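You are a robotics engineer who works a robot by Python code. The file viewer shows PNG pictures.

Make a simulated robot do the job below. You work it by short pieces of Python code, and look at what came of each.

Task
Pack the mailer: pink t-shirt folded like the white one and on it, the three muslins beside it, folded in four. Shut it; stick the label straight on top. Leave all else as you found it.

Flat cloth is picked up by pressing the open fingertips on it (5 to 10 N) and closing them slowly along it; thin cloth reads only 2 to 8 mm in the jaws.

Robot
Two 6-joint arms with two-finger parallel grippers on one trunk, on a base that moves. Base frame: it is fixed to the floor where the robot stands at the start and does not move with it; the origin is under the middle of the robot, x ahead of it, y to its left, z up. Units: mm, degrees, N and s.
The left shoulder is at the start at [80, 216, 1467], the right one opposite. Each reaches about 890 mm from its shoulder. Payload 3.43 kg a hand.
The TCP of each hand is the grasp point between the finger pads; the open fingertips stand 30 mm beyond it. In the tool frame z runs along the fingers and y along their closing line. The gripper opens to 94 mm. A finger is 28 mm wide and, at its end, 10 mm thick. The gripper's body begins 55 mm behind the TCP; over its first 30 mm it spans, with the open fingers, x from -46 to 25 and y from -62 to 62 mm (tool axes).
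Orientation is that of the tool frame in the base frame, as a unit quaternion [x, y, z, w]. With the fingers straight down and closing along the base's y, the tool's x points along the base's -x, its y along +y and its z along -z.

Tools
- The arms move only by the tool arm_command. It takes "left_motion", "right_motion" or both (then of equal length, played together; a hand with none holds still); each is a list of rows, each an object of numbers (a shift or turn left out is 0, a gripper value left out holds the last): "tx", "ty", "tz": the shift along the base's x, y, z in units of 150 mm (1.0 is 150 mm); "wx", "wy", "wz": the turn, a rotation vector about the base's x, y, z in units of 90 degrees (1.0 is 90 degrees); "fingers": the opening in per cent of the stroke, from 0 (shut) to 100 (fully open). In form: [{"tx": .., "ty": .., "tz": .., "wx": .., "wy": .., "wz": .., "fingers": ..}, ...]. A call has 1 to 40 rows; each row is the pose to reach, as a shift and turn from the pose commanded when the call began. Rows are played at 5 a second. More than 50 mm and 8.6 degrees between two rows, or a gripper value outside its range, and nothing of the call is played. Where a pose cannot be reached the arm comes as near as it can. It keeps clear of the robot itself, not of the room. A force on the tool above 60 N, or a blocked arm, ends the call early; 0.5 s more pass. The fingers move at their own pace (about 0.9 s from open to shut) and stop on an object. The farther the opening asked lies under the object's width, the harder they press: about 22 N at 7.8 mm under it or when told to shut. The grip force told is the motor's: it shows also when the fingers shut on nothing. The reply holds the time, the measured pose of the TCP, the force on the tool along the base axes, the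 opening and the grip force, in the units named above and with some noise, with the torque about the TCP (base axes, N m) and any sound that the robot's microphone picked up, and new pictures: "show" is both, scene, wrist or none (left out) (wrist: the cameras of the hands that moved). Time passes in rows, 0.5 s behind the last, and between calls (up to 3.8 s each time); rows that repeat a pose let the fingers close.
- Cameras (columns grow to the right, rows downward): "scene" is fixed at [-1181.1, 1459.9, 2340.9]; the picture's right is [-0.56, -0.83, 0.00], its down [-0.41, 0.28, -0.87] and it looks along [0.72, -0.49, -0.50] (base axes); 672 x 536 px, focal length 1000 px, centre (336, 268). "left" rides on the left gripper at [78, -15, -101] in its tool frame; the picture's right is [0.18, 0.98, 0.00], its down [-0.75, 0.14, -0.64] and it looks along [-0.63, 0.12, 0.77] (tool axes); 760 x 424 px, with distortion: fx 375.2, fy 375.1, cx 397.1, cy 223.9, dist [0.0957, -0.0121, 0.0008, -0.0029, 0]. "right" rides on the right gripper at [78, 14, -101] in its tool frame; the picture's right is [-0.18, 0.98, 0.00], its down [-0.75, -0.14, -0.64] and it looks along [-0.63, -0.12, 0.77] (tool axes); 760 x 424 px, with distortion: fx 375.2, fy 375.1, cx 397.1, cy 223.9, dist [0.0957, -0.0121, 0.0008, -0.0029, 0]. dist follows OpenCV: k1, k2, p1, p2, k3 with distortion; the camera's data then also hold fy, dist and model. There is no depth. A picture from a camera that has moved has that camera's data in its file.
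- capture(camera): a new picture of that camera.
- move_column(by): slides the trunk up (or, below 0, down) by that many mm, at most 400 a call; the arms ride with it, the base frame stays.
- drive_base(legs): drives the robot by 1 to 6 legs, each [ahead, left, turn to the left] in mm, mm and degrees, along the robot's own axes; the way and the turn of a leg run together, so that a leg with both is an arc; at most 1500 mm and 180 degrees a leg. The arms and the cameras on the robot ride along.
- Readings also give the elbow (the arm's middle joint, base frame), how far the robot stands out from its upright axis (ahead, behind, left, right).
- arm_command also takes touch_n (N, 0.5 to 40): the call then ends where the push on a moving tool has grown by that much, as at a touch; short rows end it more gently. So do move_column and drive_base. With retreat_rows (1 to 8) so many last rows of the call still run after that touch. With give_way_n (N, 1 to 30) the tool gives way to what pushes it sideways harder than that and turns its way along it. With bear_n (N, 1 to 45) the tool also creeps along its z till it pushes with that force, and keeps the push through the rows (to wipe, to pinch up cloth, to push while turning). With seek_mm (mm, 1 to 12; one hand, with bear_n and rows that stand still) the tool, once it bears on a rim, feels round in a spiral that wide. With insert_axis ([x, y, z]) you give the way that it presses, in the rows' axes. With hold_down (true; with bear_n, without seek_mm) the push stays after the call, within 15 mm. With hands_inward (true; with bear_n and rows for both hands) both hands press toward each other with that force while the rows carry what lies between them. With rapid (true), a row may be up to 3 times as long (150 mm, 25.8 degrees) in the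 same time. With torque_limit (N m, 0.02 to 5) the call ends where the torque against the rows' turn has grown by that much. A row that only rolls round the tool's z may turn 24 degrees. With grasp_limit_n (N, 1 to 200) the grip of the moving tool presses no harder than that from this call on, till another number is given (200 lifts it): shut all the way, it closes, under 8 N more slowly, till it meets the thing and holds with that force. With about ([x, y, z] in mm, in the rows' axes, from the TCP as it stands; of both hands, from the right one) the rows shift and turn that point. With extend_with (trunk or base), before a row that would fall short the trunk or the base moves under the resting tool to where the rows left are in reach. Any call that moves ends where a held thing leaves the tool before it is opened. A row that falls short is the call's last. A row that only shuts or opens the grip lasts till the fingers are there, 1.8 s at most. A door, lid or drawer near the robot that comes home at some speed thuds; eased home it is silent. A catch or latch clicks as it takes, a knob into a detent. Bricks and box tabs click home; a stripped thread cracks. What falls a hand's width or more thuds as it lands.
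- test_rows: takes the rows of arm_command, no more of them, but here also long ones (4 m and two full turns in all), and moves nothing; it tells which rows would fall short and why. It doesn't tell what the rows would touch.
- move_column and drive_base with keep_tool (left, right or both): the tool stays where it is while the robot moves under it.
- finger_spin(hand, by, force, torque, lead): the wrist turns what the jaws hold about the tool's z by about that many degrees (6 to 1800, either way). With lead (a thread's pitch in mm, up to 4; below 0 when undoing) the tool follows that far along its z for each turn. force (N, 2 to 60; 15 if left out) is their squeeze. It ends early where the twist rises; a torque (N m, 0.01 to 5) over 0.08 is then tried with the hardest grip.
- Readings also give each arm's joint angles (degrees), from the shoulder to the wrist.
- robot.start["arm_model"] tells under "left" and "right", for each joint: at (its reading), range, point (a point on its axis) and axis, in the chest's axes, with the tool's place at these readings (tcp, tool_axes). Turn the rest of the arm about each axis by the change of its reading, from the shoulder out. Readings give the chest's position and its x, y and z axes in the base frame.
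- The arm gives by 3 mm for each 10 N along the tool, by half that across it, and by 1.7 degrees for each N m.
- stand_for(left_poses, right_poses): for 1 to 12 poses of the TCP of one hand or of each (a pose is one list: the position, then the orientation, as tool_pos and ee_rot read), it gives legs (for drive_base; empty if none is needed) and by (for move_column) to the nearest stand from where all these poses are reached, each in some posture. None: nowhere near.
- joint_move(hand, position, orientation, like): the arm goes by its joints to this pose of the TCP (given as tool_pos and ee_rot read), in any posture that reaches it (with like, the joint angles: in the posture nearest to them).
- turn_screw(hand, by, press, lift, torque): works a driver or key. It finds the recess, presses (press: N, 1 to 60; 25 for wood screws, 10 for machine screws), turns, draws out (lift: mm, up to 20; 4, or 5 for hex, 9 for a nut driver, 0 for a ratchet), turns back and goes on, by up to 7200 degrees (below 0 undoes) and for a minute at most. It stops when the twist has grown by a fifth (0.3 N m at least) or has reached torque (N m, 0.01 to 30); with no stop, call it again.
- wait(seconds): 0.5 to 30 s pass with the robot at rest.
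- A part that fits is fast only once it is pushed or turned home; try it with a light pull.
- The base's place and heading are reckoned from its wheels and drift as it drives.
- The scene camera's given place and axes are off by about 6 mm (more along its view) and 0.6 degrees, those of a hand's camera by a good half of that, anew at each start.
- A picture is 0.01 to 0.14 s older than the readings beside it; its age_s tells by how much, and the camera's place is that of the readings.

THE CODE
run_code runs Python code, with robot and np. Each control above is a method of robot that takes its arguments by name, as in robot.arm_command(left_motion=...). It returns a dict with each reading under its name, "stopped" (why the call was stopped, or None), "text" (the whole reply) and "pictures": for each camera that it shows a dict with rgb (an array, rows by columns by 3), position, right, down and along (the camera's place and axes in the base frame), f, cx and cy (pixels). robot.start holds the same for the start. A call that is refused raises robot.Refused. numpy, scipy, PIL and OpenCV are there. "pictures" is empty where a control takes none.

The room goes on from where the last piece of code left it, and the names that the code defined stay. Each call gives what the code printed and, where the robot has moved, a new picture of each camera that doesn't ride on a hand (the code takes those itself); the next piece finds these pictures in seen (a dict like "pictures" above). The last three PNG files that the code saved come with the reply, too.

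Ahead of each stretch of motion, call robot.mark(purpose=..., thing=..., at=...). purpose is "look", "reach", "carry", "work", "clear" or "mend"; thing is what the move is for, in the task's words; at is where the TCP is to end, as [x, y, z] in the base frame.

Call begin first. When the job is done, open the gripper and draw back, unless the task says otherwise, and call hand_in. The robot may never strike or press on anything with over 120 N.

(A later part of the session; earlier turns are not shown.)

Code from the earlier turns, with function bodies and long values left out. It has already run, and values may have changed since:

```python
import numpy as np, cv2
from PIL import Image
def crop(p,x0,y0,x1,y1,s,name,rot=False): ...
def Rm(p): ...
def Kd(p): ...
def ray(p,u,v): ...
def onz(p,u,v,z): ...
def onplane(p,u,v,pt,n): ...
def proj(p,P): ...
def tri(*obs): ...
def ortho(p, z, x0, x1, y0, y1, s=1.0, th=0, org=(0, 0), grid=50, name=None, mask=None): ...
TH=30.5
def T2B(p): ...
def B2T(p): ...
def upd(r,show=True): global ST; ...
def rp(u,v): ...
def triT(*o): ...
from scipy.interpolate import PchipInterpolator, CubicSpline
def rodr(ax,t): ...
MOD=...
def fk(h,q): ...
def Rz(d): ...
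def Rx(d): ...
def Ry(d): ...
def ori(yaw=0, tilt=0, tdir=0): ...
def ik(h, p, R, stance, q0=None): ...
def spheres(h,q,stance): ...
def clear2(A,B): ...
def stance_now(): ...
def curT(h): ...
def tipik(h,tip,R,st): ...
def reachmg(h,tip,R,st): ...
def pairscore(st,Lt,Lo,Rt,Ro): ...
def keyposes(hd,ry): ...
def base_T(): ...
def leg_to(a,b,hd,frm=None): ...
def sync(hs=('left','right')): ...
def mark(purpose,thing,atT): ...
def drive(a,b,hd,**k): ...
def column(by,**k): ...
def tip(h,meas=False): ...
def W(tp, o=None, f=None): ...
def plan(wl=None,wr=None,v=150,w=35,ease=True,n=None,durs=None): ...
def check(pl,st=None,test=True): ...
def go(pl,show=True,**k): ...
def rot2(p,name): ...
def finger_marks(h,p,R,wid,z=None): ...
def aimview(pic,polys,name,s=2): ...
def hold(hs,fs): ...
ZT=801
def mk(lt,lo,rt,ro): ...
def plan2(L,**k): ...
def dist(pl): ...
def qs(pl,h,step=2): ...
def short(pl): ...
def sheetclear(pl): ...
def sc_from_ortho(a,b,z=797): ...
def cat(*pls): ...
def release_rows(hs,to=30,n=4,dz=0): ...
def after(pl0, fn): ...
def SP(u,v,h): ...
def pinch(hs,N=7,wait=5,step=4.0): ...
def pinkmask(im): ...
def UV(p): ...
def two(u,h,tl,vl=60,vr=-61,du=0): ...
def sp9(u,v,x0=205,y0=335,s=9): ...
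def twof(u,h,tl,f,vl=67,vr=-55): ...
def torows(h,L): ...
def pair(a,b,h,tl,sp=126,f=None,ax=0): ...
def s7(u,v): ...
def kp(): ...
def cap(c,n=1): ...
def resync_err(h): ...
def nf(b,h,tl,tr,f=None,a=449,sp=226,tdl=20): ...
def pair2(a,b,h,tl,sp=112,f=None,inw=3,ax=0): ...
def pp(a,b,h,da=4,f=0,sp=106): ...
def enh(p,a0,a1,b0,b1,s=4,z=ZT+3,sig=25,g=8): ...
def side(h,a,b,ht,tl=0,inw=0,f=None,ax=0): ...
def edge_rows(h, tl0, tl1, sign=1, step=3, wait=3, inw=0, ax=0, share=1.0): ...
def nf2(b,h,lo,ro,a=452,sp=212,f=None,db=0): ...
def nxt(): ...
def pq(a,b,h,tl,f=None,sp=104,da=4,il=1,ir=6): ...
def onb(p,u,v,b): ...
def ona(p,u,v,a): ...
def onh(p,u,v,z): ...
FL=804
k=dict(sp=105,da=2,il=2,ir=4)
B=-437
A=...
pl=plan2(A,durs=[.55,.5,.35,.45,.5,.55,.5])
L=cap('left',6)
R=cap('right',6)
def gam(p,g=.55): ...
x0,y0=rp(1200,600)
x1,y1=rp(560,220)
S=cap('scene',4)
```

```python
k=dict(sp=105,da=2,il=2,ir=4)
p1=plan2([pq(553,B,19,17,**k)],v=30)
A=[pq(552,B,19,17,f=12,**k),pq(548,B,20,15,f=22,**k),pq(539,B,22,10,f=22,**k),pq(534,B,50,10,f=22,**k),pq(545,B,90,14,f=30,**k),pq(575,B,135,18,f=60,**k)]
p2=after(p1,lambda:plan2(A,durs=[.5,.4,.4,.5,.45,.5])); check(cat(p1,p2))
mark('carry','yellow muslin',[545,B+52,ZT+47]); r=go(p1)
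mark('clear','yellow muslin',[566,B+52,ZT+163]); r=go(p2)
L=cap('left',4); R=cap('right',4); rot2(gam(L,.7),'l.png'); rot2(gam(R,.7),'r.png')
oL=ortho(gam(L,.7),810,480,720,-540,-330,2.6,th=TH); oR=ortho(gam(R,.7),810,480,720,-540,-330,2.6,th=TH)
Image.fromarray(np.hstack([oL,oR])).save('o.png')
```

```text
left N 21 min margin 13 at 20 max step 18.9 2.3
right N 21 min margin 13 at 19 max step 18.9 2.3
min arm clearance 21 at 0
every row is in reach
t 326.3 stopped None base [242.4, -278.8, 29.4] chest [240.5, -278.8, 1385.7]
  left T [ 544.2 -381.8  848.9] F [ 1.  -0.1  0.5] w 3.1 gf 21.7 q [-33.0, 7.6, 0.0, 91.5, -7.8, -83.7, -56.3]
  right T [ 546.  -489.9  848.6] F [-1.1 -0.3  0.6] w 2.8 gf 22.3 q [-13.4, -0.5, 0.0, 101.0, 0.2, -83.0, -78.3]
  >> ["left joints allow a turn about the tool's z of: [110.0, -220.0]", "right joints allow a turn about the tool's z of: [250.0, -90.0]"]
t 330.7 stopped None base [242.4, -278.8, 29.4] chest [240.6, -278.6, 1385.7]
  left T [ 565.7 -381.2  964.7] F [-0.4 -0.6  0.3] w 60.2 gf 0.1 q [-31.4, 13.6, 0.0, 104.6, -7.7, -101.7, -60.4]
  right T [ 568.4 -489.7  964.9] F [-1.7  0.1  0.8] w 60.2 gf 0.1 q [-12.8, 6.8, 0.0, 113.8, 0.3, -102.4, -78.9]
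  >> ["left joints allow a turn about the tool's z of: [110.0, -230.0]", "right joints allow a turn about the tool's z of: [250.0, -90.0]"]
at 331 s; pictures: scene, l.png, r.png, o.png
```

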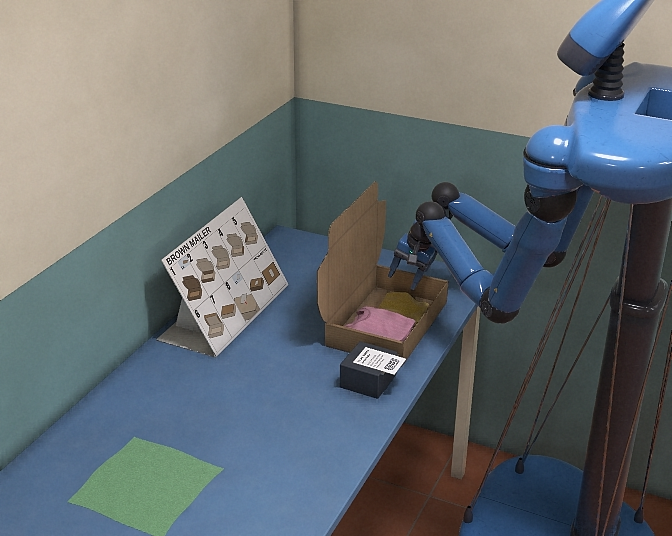

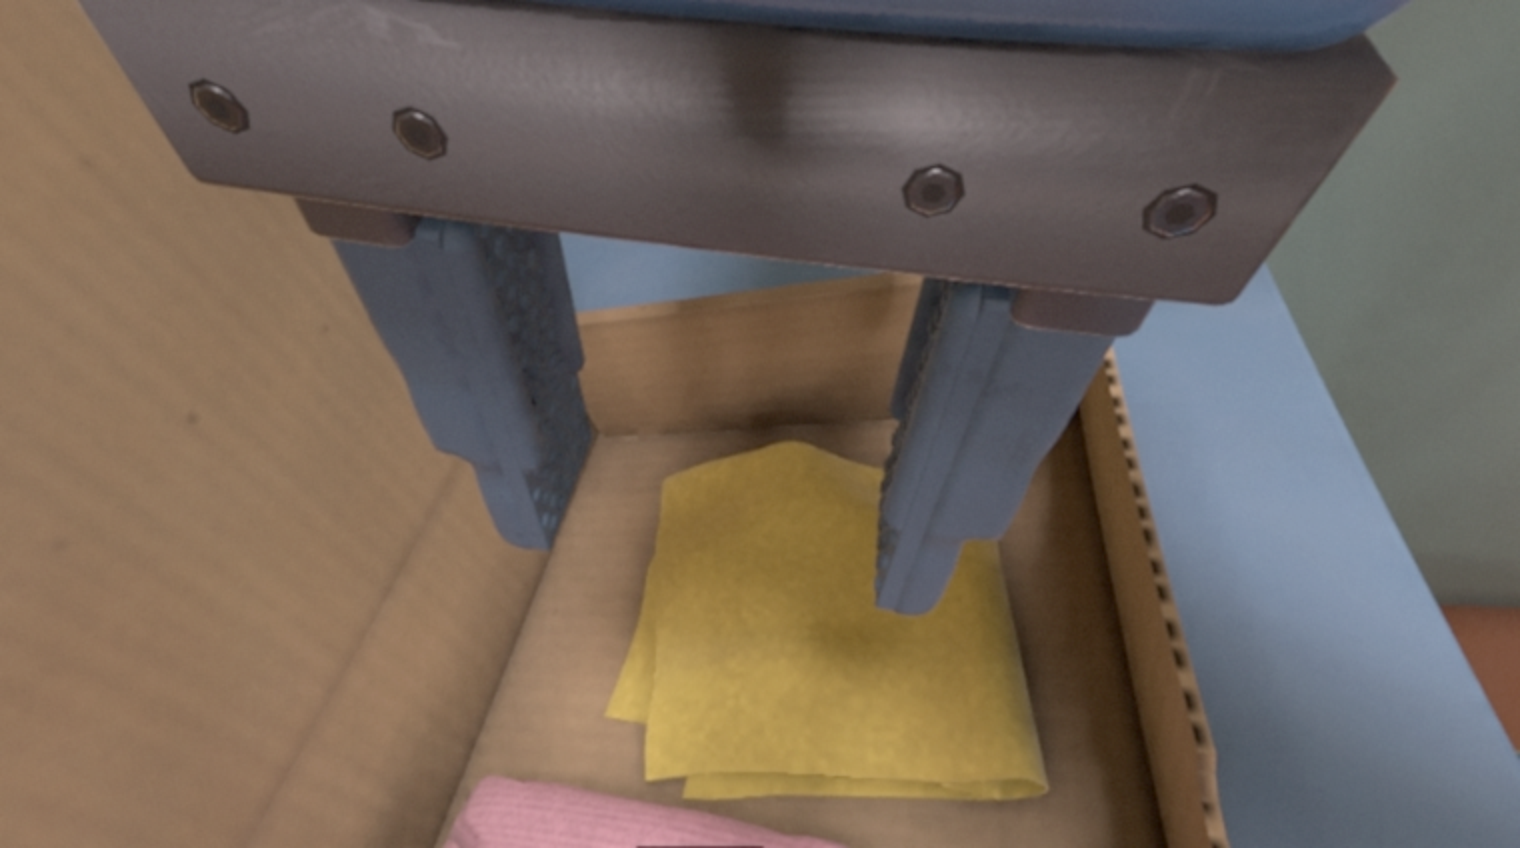

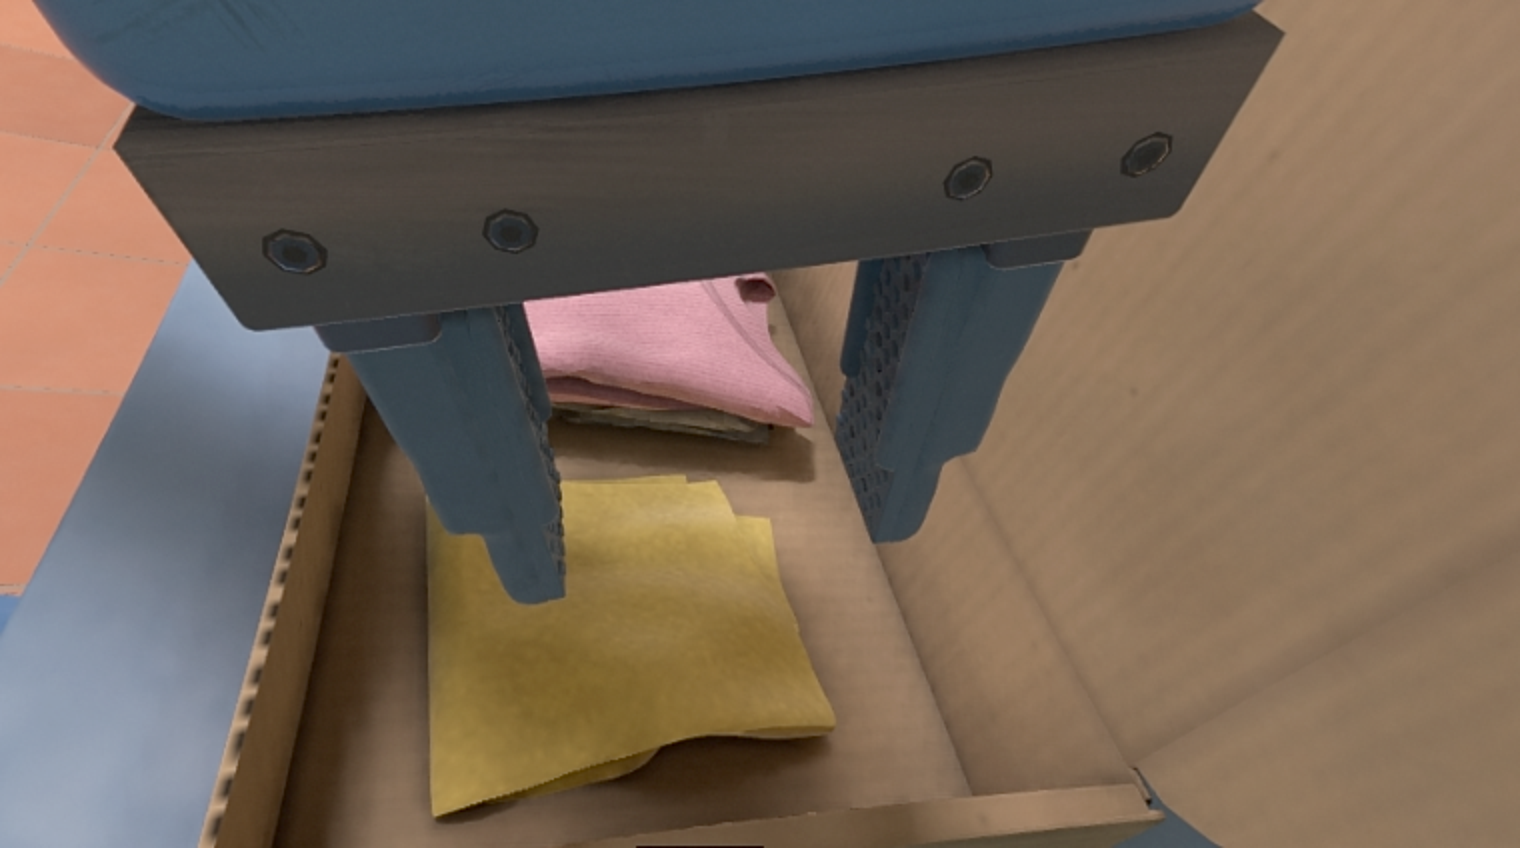

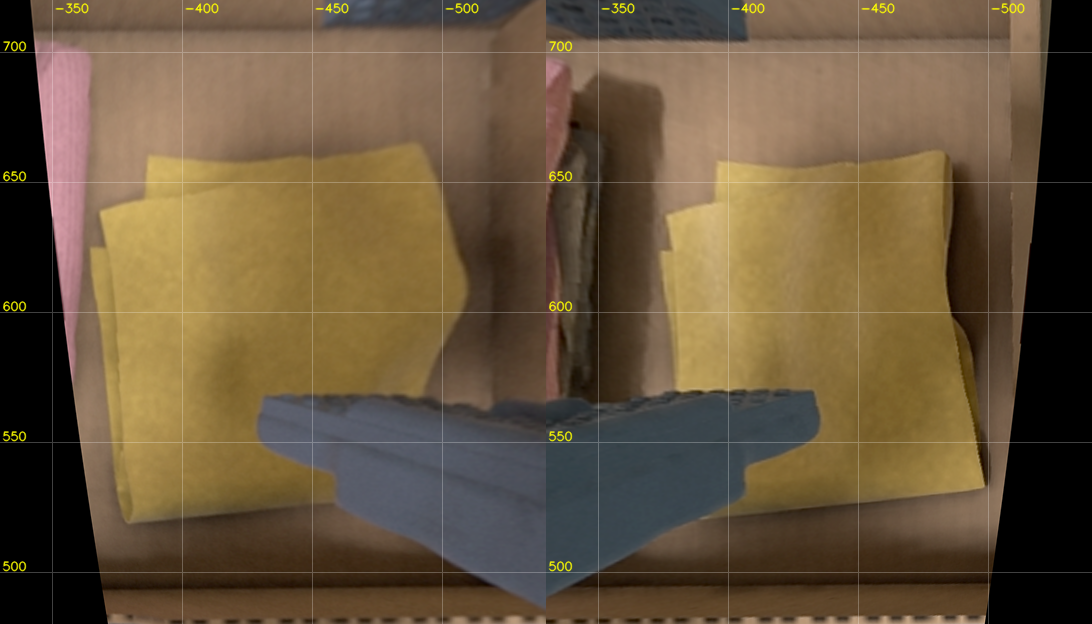

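```python
print(MOD['left']['rng'])
def ridge(c,axd,sp,h,lo,ro,f=None):
    # c: centre (a,b); axd: bearing of the line from the right hand to the left hand
    d=Rz(axd)@np.array([sp/2,0,0]); c=np.array([c[0],c[1],ZT+h])
    return W(c+d,(axd-180+lo[0],lo[1],lo[2]),f),W(c-d,(axd+ro[0],ro[1],ro[2]),f)
def evalseq(seq,st):
    for wl,wr in seq:
        ql,ml=tipik('left',wl[0],wl[1],st); qr,mr=tipik('right',wr[0],wr[1],st)
        c=clear2(spheres('left',ql,st),spheres('right',qr,st)) if ql is not None and qr is not None else -99
        print(np.round(wl[0]),np.round(wr[0]),'mg',round(ml),round(mr),'cl',round(c),'Lq3,q6',None if ql is None else np.round(ql[[2,5]]),'Rq',None if qr is None else np.round(qr))
stG=(232,520,0,1385.7)
seq=[ridge((835,497),90,219,2,(0,0,0),(0,0,0)),
     ridge((820,505),88,216,60,(0,3,0),(0,3,0)),
     ridge((790,530),65,215,118,(0,8,10),(0,10,40)),
     ridge((760,560),30,215,126,(0,8,10),(0,22,65)),
     ridge((740,575),8,215,124,(4,8,10),(0,30,75)),
     ridge((738,530),6,215,92,(0,8,10),(0,26,75)),
     ridge((738,480),6,215,66,(0,9,10),(0,20,80)),
     ridge((738,430),6,215,11,(0,12,10),(0,13,90))]
evalseq(seq,stG)
```

```text
[[-107.  107.]
 [ -66.  124.]
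 [   2.  147.]
 [-164.  164.]
 [-115.  115.]
 [-172.  172.]]
[835. 606. 803.] [835. 388. 803.] mg 29 28 cl 123 Lq3,q6 [ 53. -76.] Rq [ -9.  30.  57.   0. -87. -81.]
[824. 613. 861.] [816. 397. 861.] mg 18 17 cl 117 Lq3,q6 [ 73. -78.] Rq [-11.  24.  77.  -1. -98. -77.]
[835. 627. 919.] [745. 433. 919.] mg 12 7 cl 128 Lq3,q6 [  84. -103.] Rq [ -14.   12.  104.    5. -108.  -49.]
[853. 614. 927.] [667. 506. 927.] mg 13 13 cl 86 Lq3,q6 [  79. -137.] Rq [ -21.    1.  118.   15. -102.   -4.]
[846. 590. 925.] [634. 560. 925.] mg 13 20 cl 45 Lq3,q6 [  79. -152.] Rq [-26.  -2. 118.  22. -95.  24.]
[845. 541. 893.] [631. 519. 893.] mg 19 20 cl 58 Lq3,q6 [  70. -153.] Rq [-21.  -5. 117.  21. -95.  20.]
[845. 491. 867.] [631. 469. 867.] mg 25 16 cl 71 Lq3,q6 [  60. -147.] Rq [-16.  -5. 114.  18. -99.  14.]
[845. 441. 812.] [631. 419. 812.] mg 32 18 cl 66 Lq3,q6 [  38. -140.] Rq [-11.  -5. 105.  13. -97.   7.]
at 331 s; pictures: none, as the robot has not moved
```

```python
def drive2(pts):
    legs=[]; frm=base_T()
    for p in pts: legs.append(leg_to(*p,frm=frm)); frm=p
    r=upd(robot.drive_base(legs=legs)); sync(); print('base T',np.array(base_T())); return r
mark('reach','green muslin',[735,500,ZT+163])
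r=drive2([(80,90,0),(236,520,0)])
L=cap('left',2); R=cap('right',2); S=cap('scene',2)
oL=ortho(L,ZT+2,660,1010,330,670,1.6,th=TH); oR=ortho(R,ZT+2,660,1010,330,670,1.6,th=TH)
Image.fromarray(np.hstack([oL,oR])).save('o.png'); rot2(L,'l.png'); rot2(R,'r.png')
```

```text
t 336.1 stopped None base [-46.9, 544.7, 30.1] chest [-48.0, 543.2, 1385.7]
  left T [734.4 478.4 964.9] F [ 0.8 -0.1  0.3] w 60.2 gf 0.0 q [-31.5, 13.6, 0.0, 104.6, -7.8, -101.7, -60.3]
  right T [738.  370.4 964.8] F [-1.1 -0.4  0.7] w 60.2 gf 0.0 q [-12.8, 6.7, 0.0, 113.8, 0.3, -102.3, -78.9]
base T [236.  493.1  -0.4]
at 336 s; pictures: scene, o.png, l.png, r.png
```

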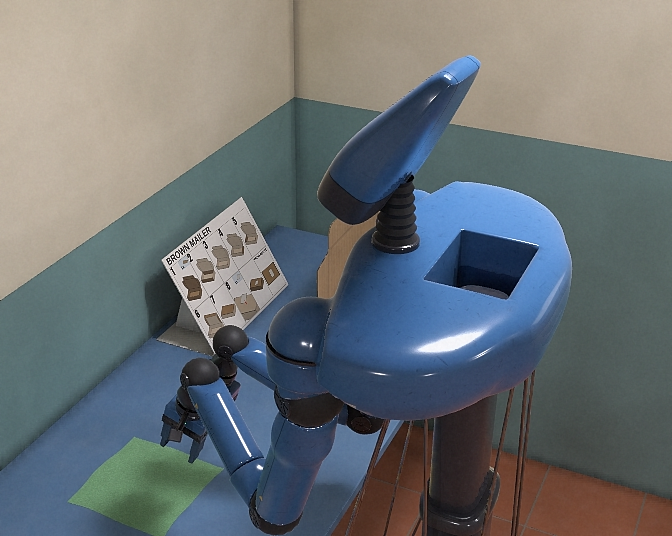

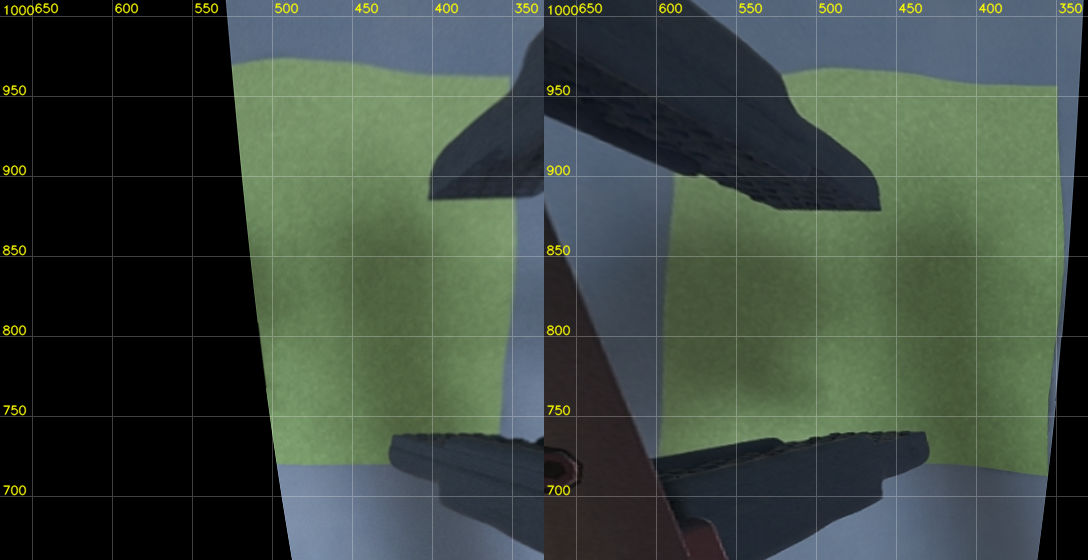

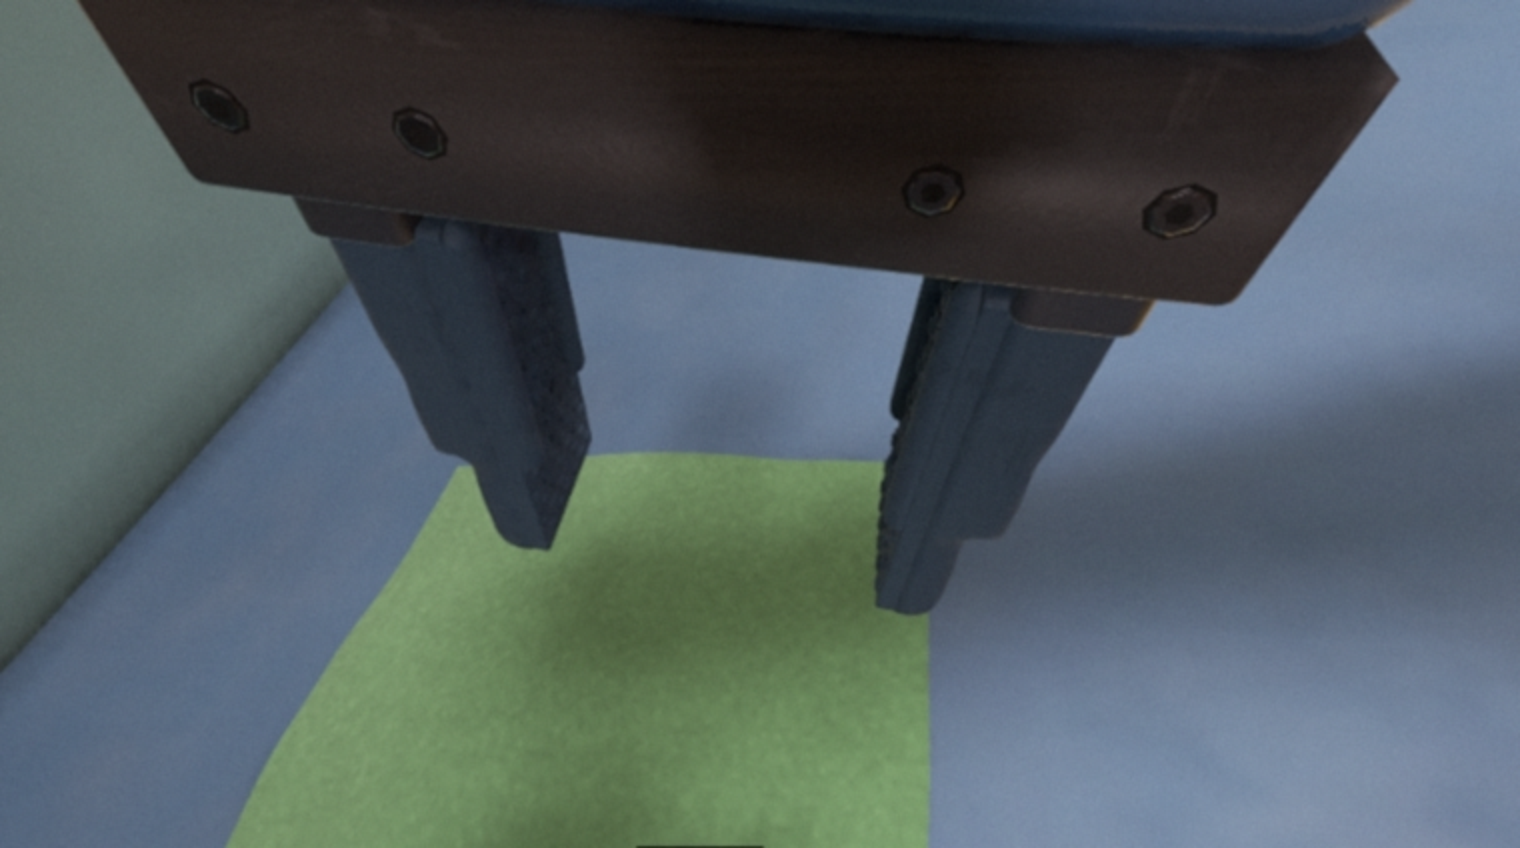

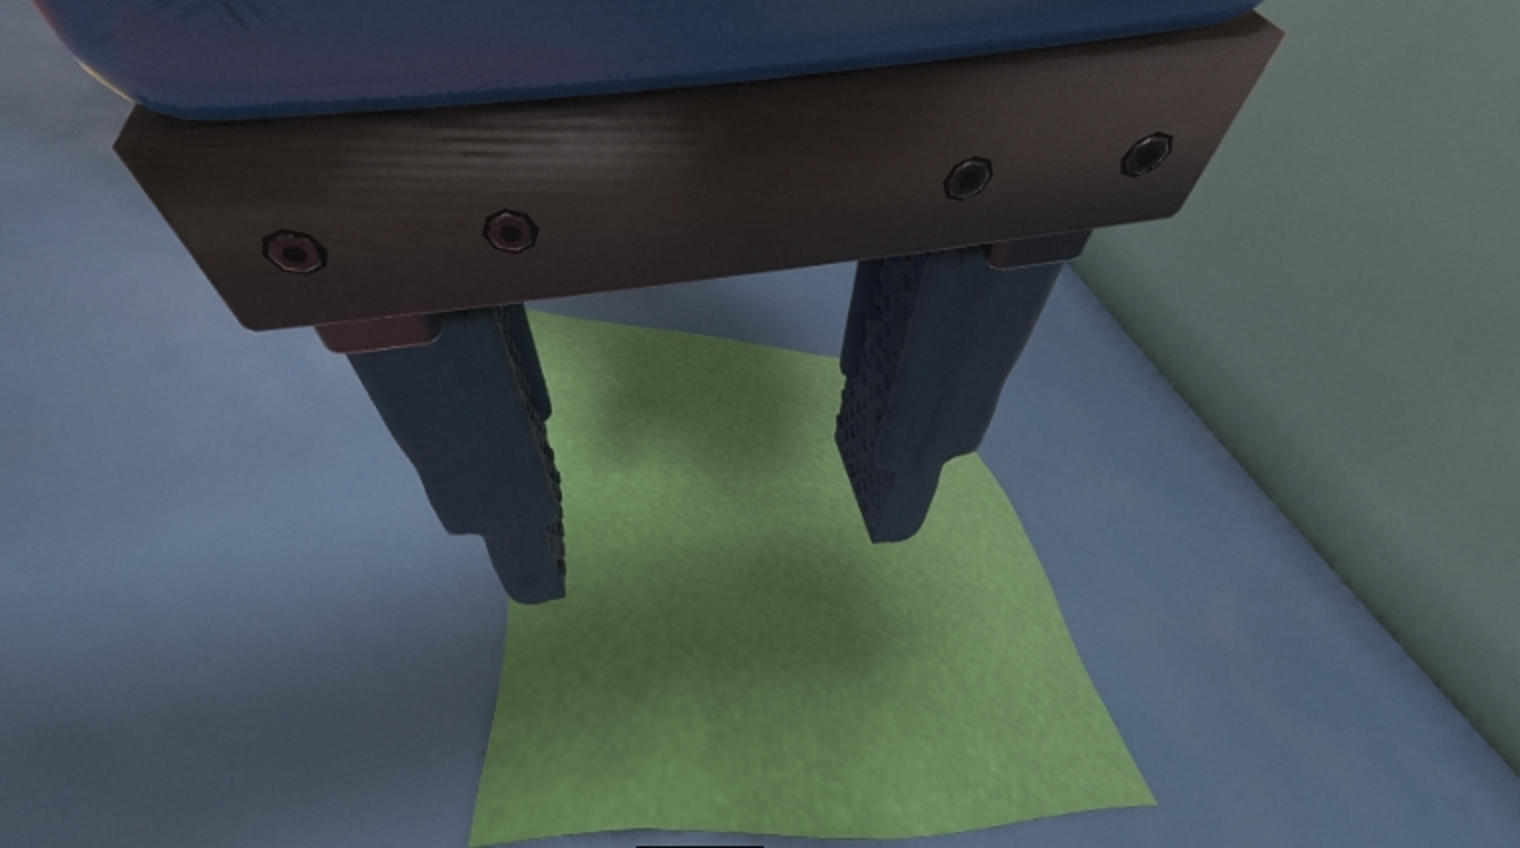

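```python
pl=plan2([(side('left',815,555,85,7,0,48),side('right',815,366,85,7,0,48)),(side('left',839,577,45,0,0,44),side('right',837,366,45,0,0,44))],v=150); check(pl)
mark('reach','green muslin',[839,577,ZT+32]); r=go(pl)
L=cap('left',2); R=cap('right',2)
oL=ortho(L,ZT+2,690,990,420,620,2.2,th=TH); oR=ortho(R,ZT+2,690,990,325,525,2.2,th=TH)
Image.fromarray(np.hstack([oL,oR])).save('o.png')
```

```text
left N 8 min margin 13 at 0 max step 26.5 3.1
right N 8 min margin 12 at 0 max step 21.7 3.1
min arm clearance 30 at 0
every row is in reach
t 338.4 stopped None base [-47.0, 545.0, 30.1] chest [-48.6, 546.0, 1385.7]
  left T [839.7 579.5 875.9] F [ 0.2 -1.3 -0.9] w 43.4 gf 0.1 q [-13.4, 31.1, 0.0, 63.2, 0.3, -94.1, -76.0]
  right T [837.3 368.1 875.6] F [-1.1 -1.6 -0.2] w 43.0 gf 0.1 q [-10.3, 29.7, 0.0, 65.4, -0.1, -95.0, -80.3]
  >> ["left joints allow a turn about the tool's z of: [90.0, -240.0]", "right joints allow a turn about the tool's z of: [250.0, -90.0]"]
at 338 s; pictures: scene, o.png
```

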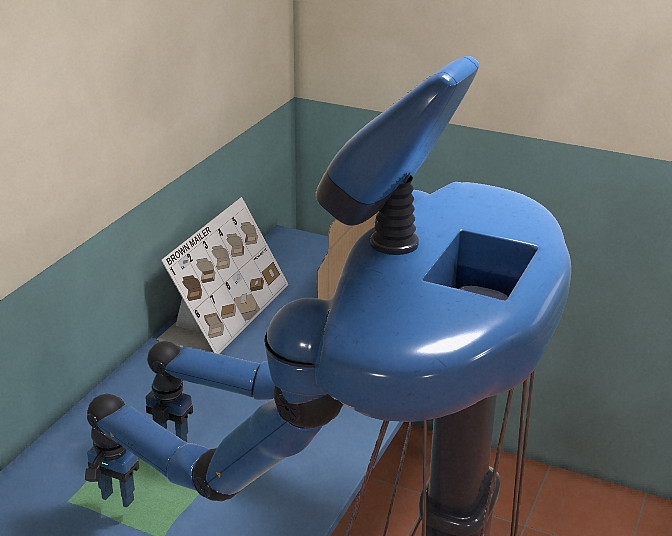

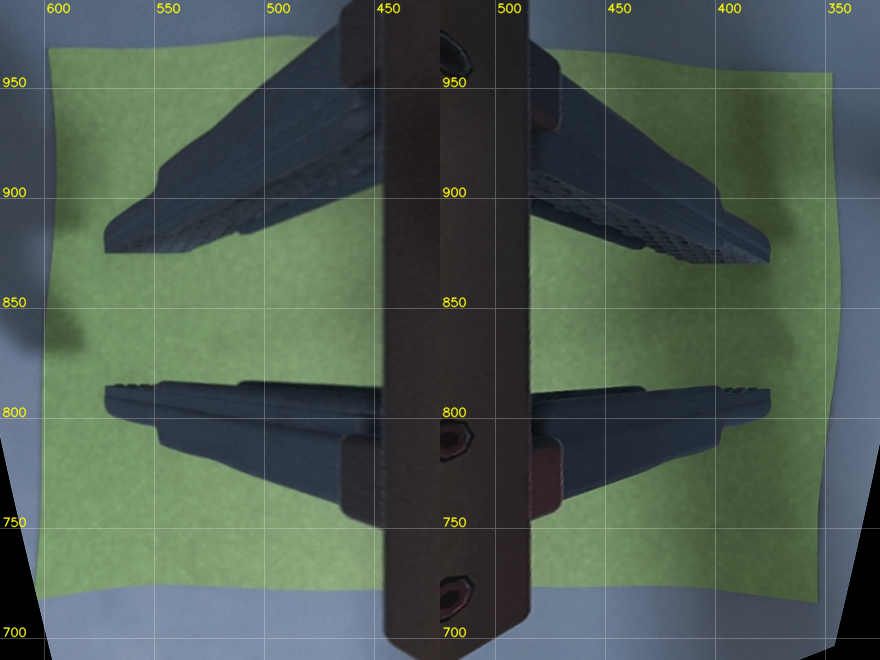

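```python
pl=plan2([(side('left',840,581,8,0,0,44),side('right',834,363,8,0,0,44))],v=70)
r=go(pl,show=False)
r=pinch(['left','right'],9,3,3)
L=cap('left',2); R=cap('right',2)
oL=ortho(L,ZT+2,690,990,420,620,2.2,th=TH); oR=ortho(R,ZT+2,690,990,325,525,2.2,th=TH)
Image.fromarray(np.hstack([oL,oR])).save('o.png'); rot2(L,'l.png'); rot2(R,'r.png')
```

```text
>> ["left joints allow a turn about the tool's z of: [90.0, -240.0]", "right joints allow a turn about the tool's z of: [250.0, -90.0]"]
t 344.3 stopped None base [-46.9, 545.0, 30.1] chest [-50.4, 544.9, 1385.7]
  left T [841.  582.6 831.9] F [ 0.7 -0.9  9. ] w 2.1 gf 21.9 q [-13.1, 32.4, 0.0, 52.7, 0.1, -84.8, -76.4]
  right T [835.2 365.4 831.6] F [0.2 0.2 8.9] w 2.1 gf 14.4 q [-9.9, 30.5, 0.0, 56.0, 0.0, -86.5, -80.7]
  >> ["left joints allow a turn about the tool's z of: [90.0, -240.0]", "right joints allow a turn about the tool's z of: [250.0, -90.0]"]
at 344 s; pictures: scene, o.png, l.png, r.png
```

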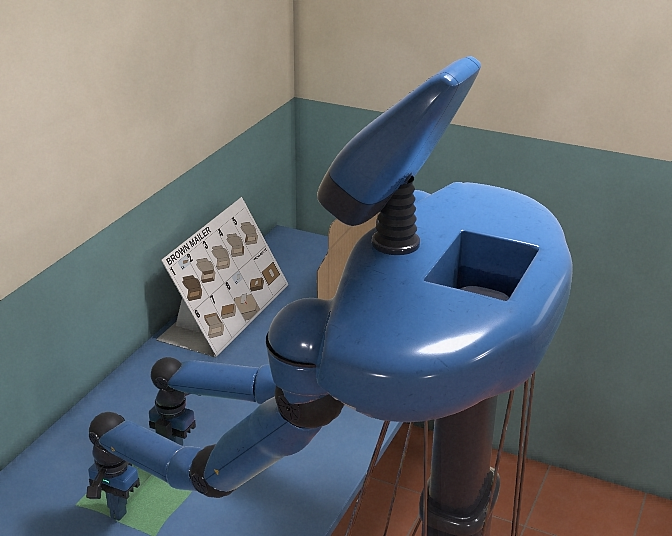

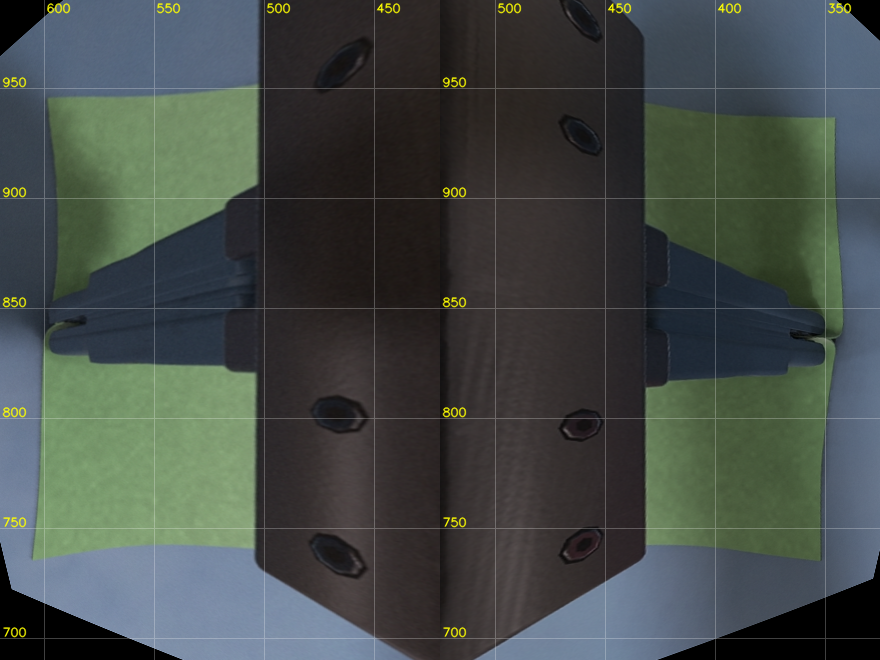

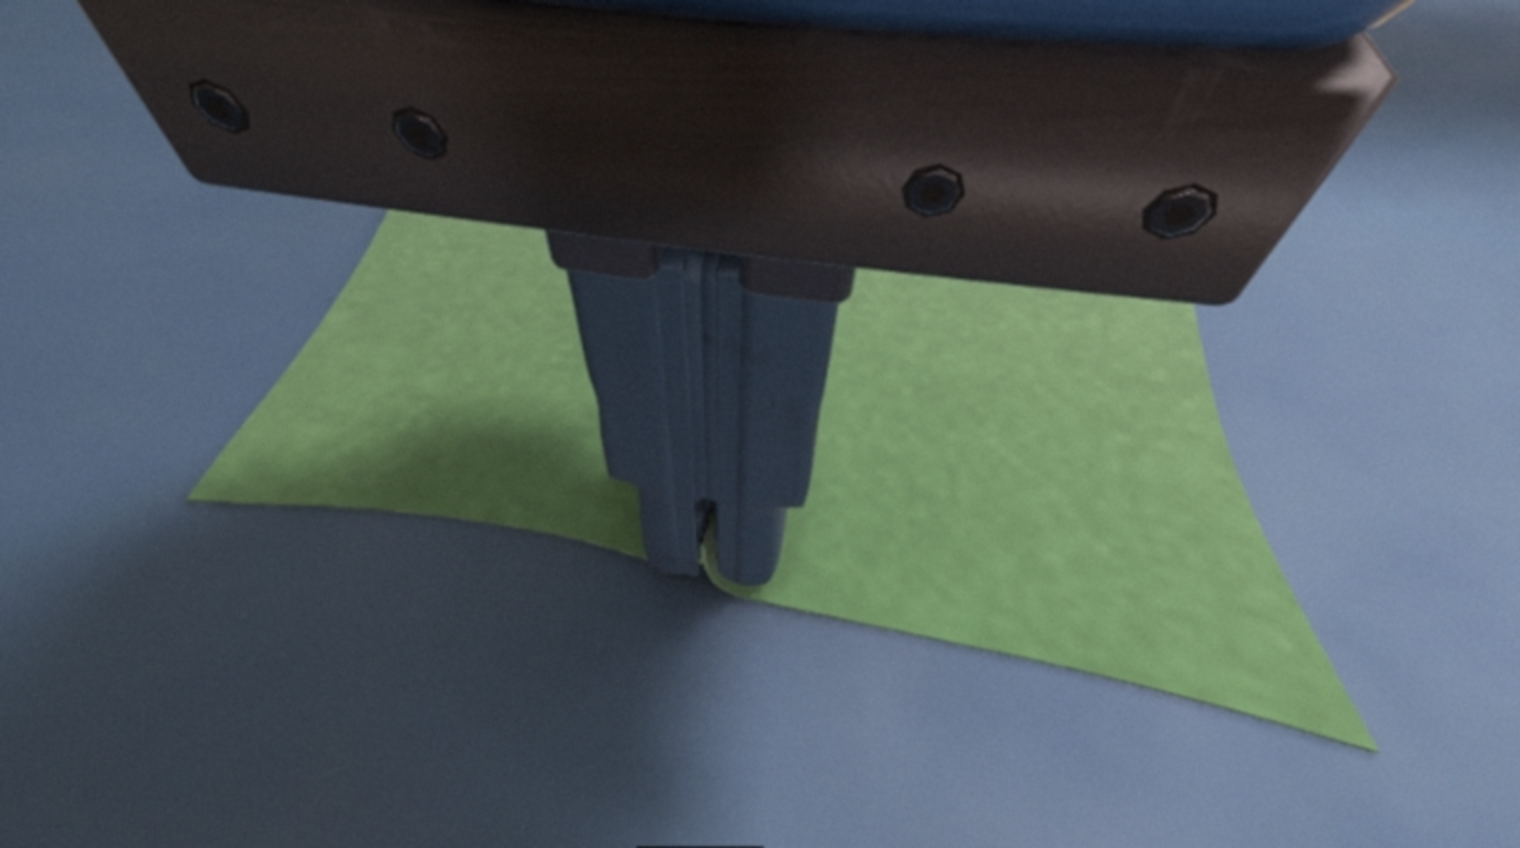

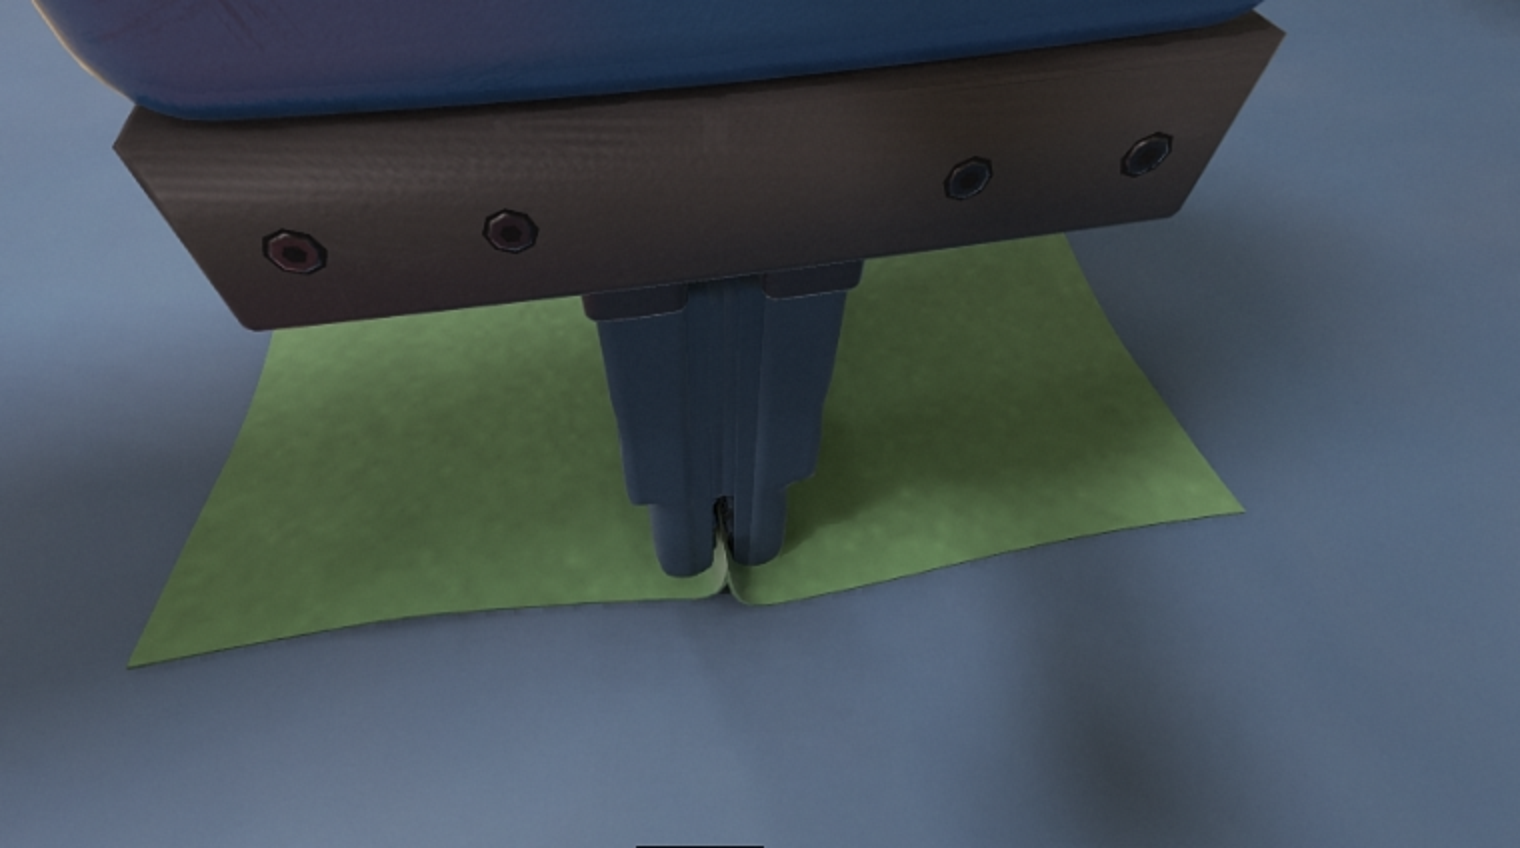

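```python
def dense(keys,durs,fn,dt=.2):
    # interpolate the parameters, not the tips, so that the hands keep their distance
    K=np.array(keys,float); T=np.r_[0,np.cumsum(durs)]; N=int(np.ceil(T[-1]/dt))
    tt=np.linspace(0,T[-1],N+1)[1:]; P=PchipInterpolator(T,K)(tt)
    return plan2([fn(p) for p in P],durs=[T[-1]/N]*N)
def rfn(p):
    a,b,axd,sp,h,lx,ly,rx,ry=p[:9]; f=p[9] if len(p)>9 else None
    T_=lambda x,y:(0,np.hypot(x,y),np.degrees(np.arctan2(y,x)))
    return ridge((a,b),axd,sp,h,T_(lx,ly),T_(rx,ry),f)
k0=[838,474,88.5,217,1,0,0,0,0]
keys=[k0,[832,478,87,215,55,2,0,2,0],[800,498,68,213,112,7,1,8,6],[765,528,32,212,126,7,2,9,19],[742,550,3,211,124,7,2,8,29],
      [740,532,0,211,102,7,2,7,28],[740,495,0,211,90,7,2,6,25],[740,452,0,212,66,8,2,4,21],[740,416,0,213,30,10,2,2,16],[740,392,0,214,11,12,2,0,13]]
pl=dense(keys,[.7,.9,1.1,.9,.4,.45,.55,.6,.5],rfn); check(pl)
print([round(np.linalg.norm((l[0]+30*l[1][:,2])-(r_[0]+30*r_[1][:,2]))) for l,r_ in zip(pl['left'],pl['right'])])
```

```text
left N 33 min margin 11 at 19 max step 18.4 7.5
right N 33 min margin 8 at 10 max step 22.7 8.2
min arm clearance 33 at 19
every row is in reach
[217, 216, 216, 215, 215, 214, 214, 213, 213, 213, 213, 212, 212, 212, 212, 212, 211, 211, 211, 211, 211, 211, 211, 211, 211, 212, 212, 212, 213, 213, 213, 214, 214]
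at 344 s; pictures: scene
```

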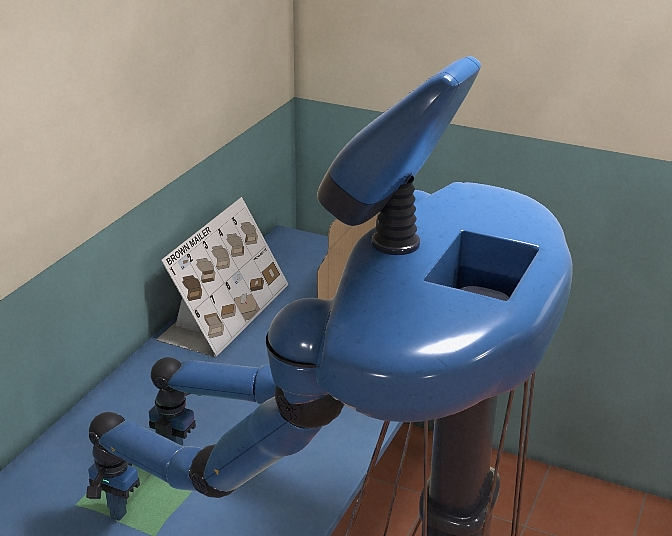

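```python
pl=dense(keys,[.8,1.0,1.2,1.0,.45,.5,.6,.65,.55],rfn)
mark('work','green muslin',[841,392,ZT+41]); r=go(pl)
L=cap('left',3); R=cap('right',3); rot2(L,'l.png'); rot2(R,'r.png')
oL=ortho(L,ZT+2,590,890,350,570,2.2,th=TH); oR=ortho(R,ZT+2,590,890,350,570,2.2,th=TH)
Image.fromarray(np.hstack([oL,oR])).save('o.png')
```

```text
t 352.3 stopped None base [-47.0, 545.0, 30.1] chest [-48.2, 546.1, 1385.7]
  left T [840.3 391.2 836.2] F [ 1.1 -0.3  2.2] w 2.1 gf 22.0 q [-33.7, 45.4, 0.0, 28.9, -9.6, -65.7, -142.3]
  right T [632.7 384.6 836.5] F [-0.1 -0.8 -0.8] w 2.1 gf 14.0 q [-11.1, -4.8, 0.0, 104.1, 13.0, -97.0, 12.7]
  >> ["left joints allow a turn about the tool's z of: [30.0, -310.0]", "right joints allow a turn about the tool's z of: [160.0, -180.0]"]
at 352 s; pictures: scene, l.png, r.png, o.png
```

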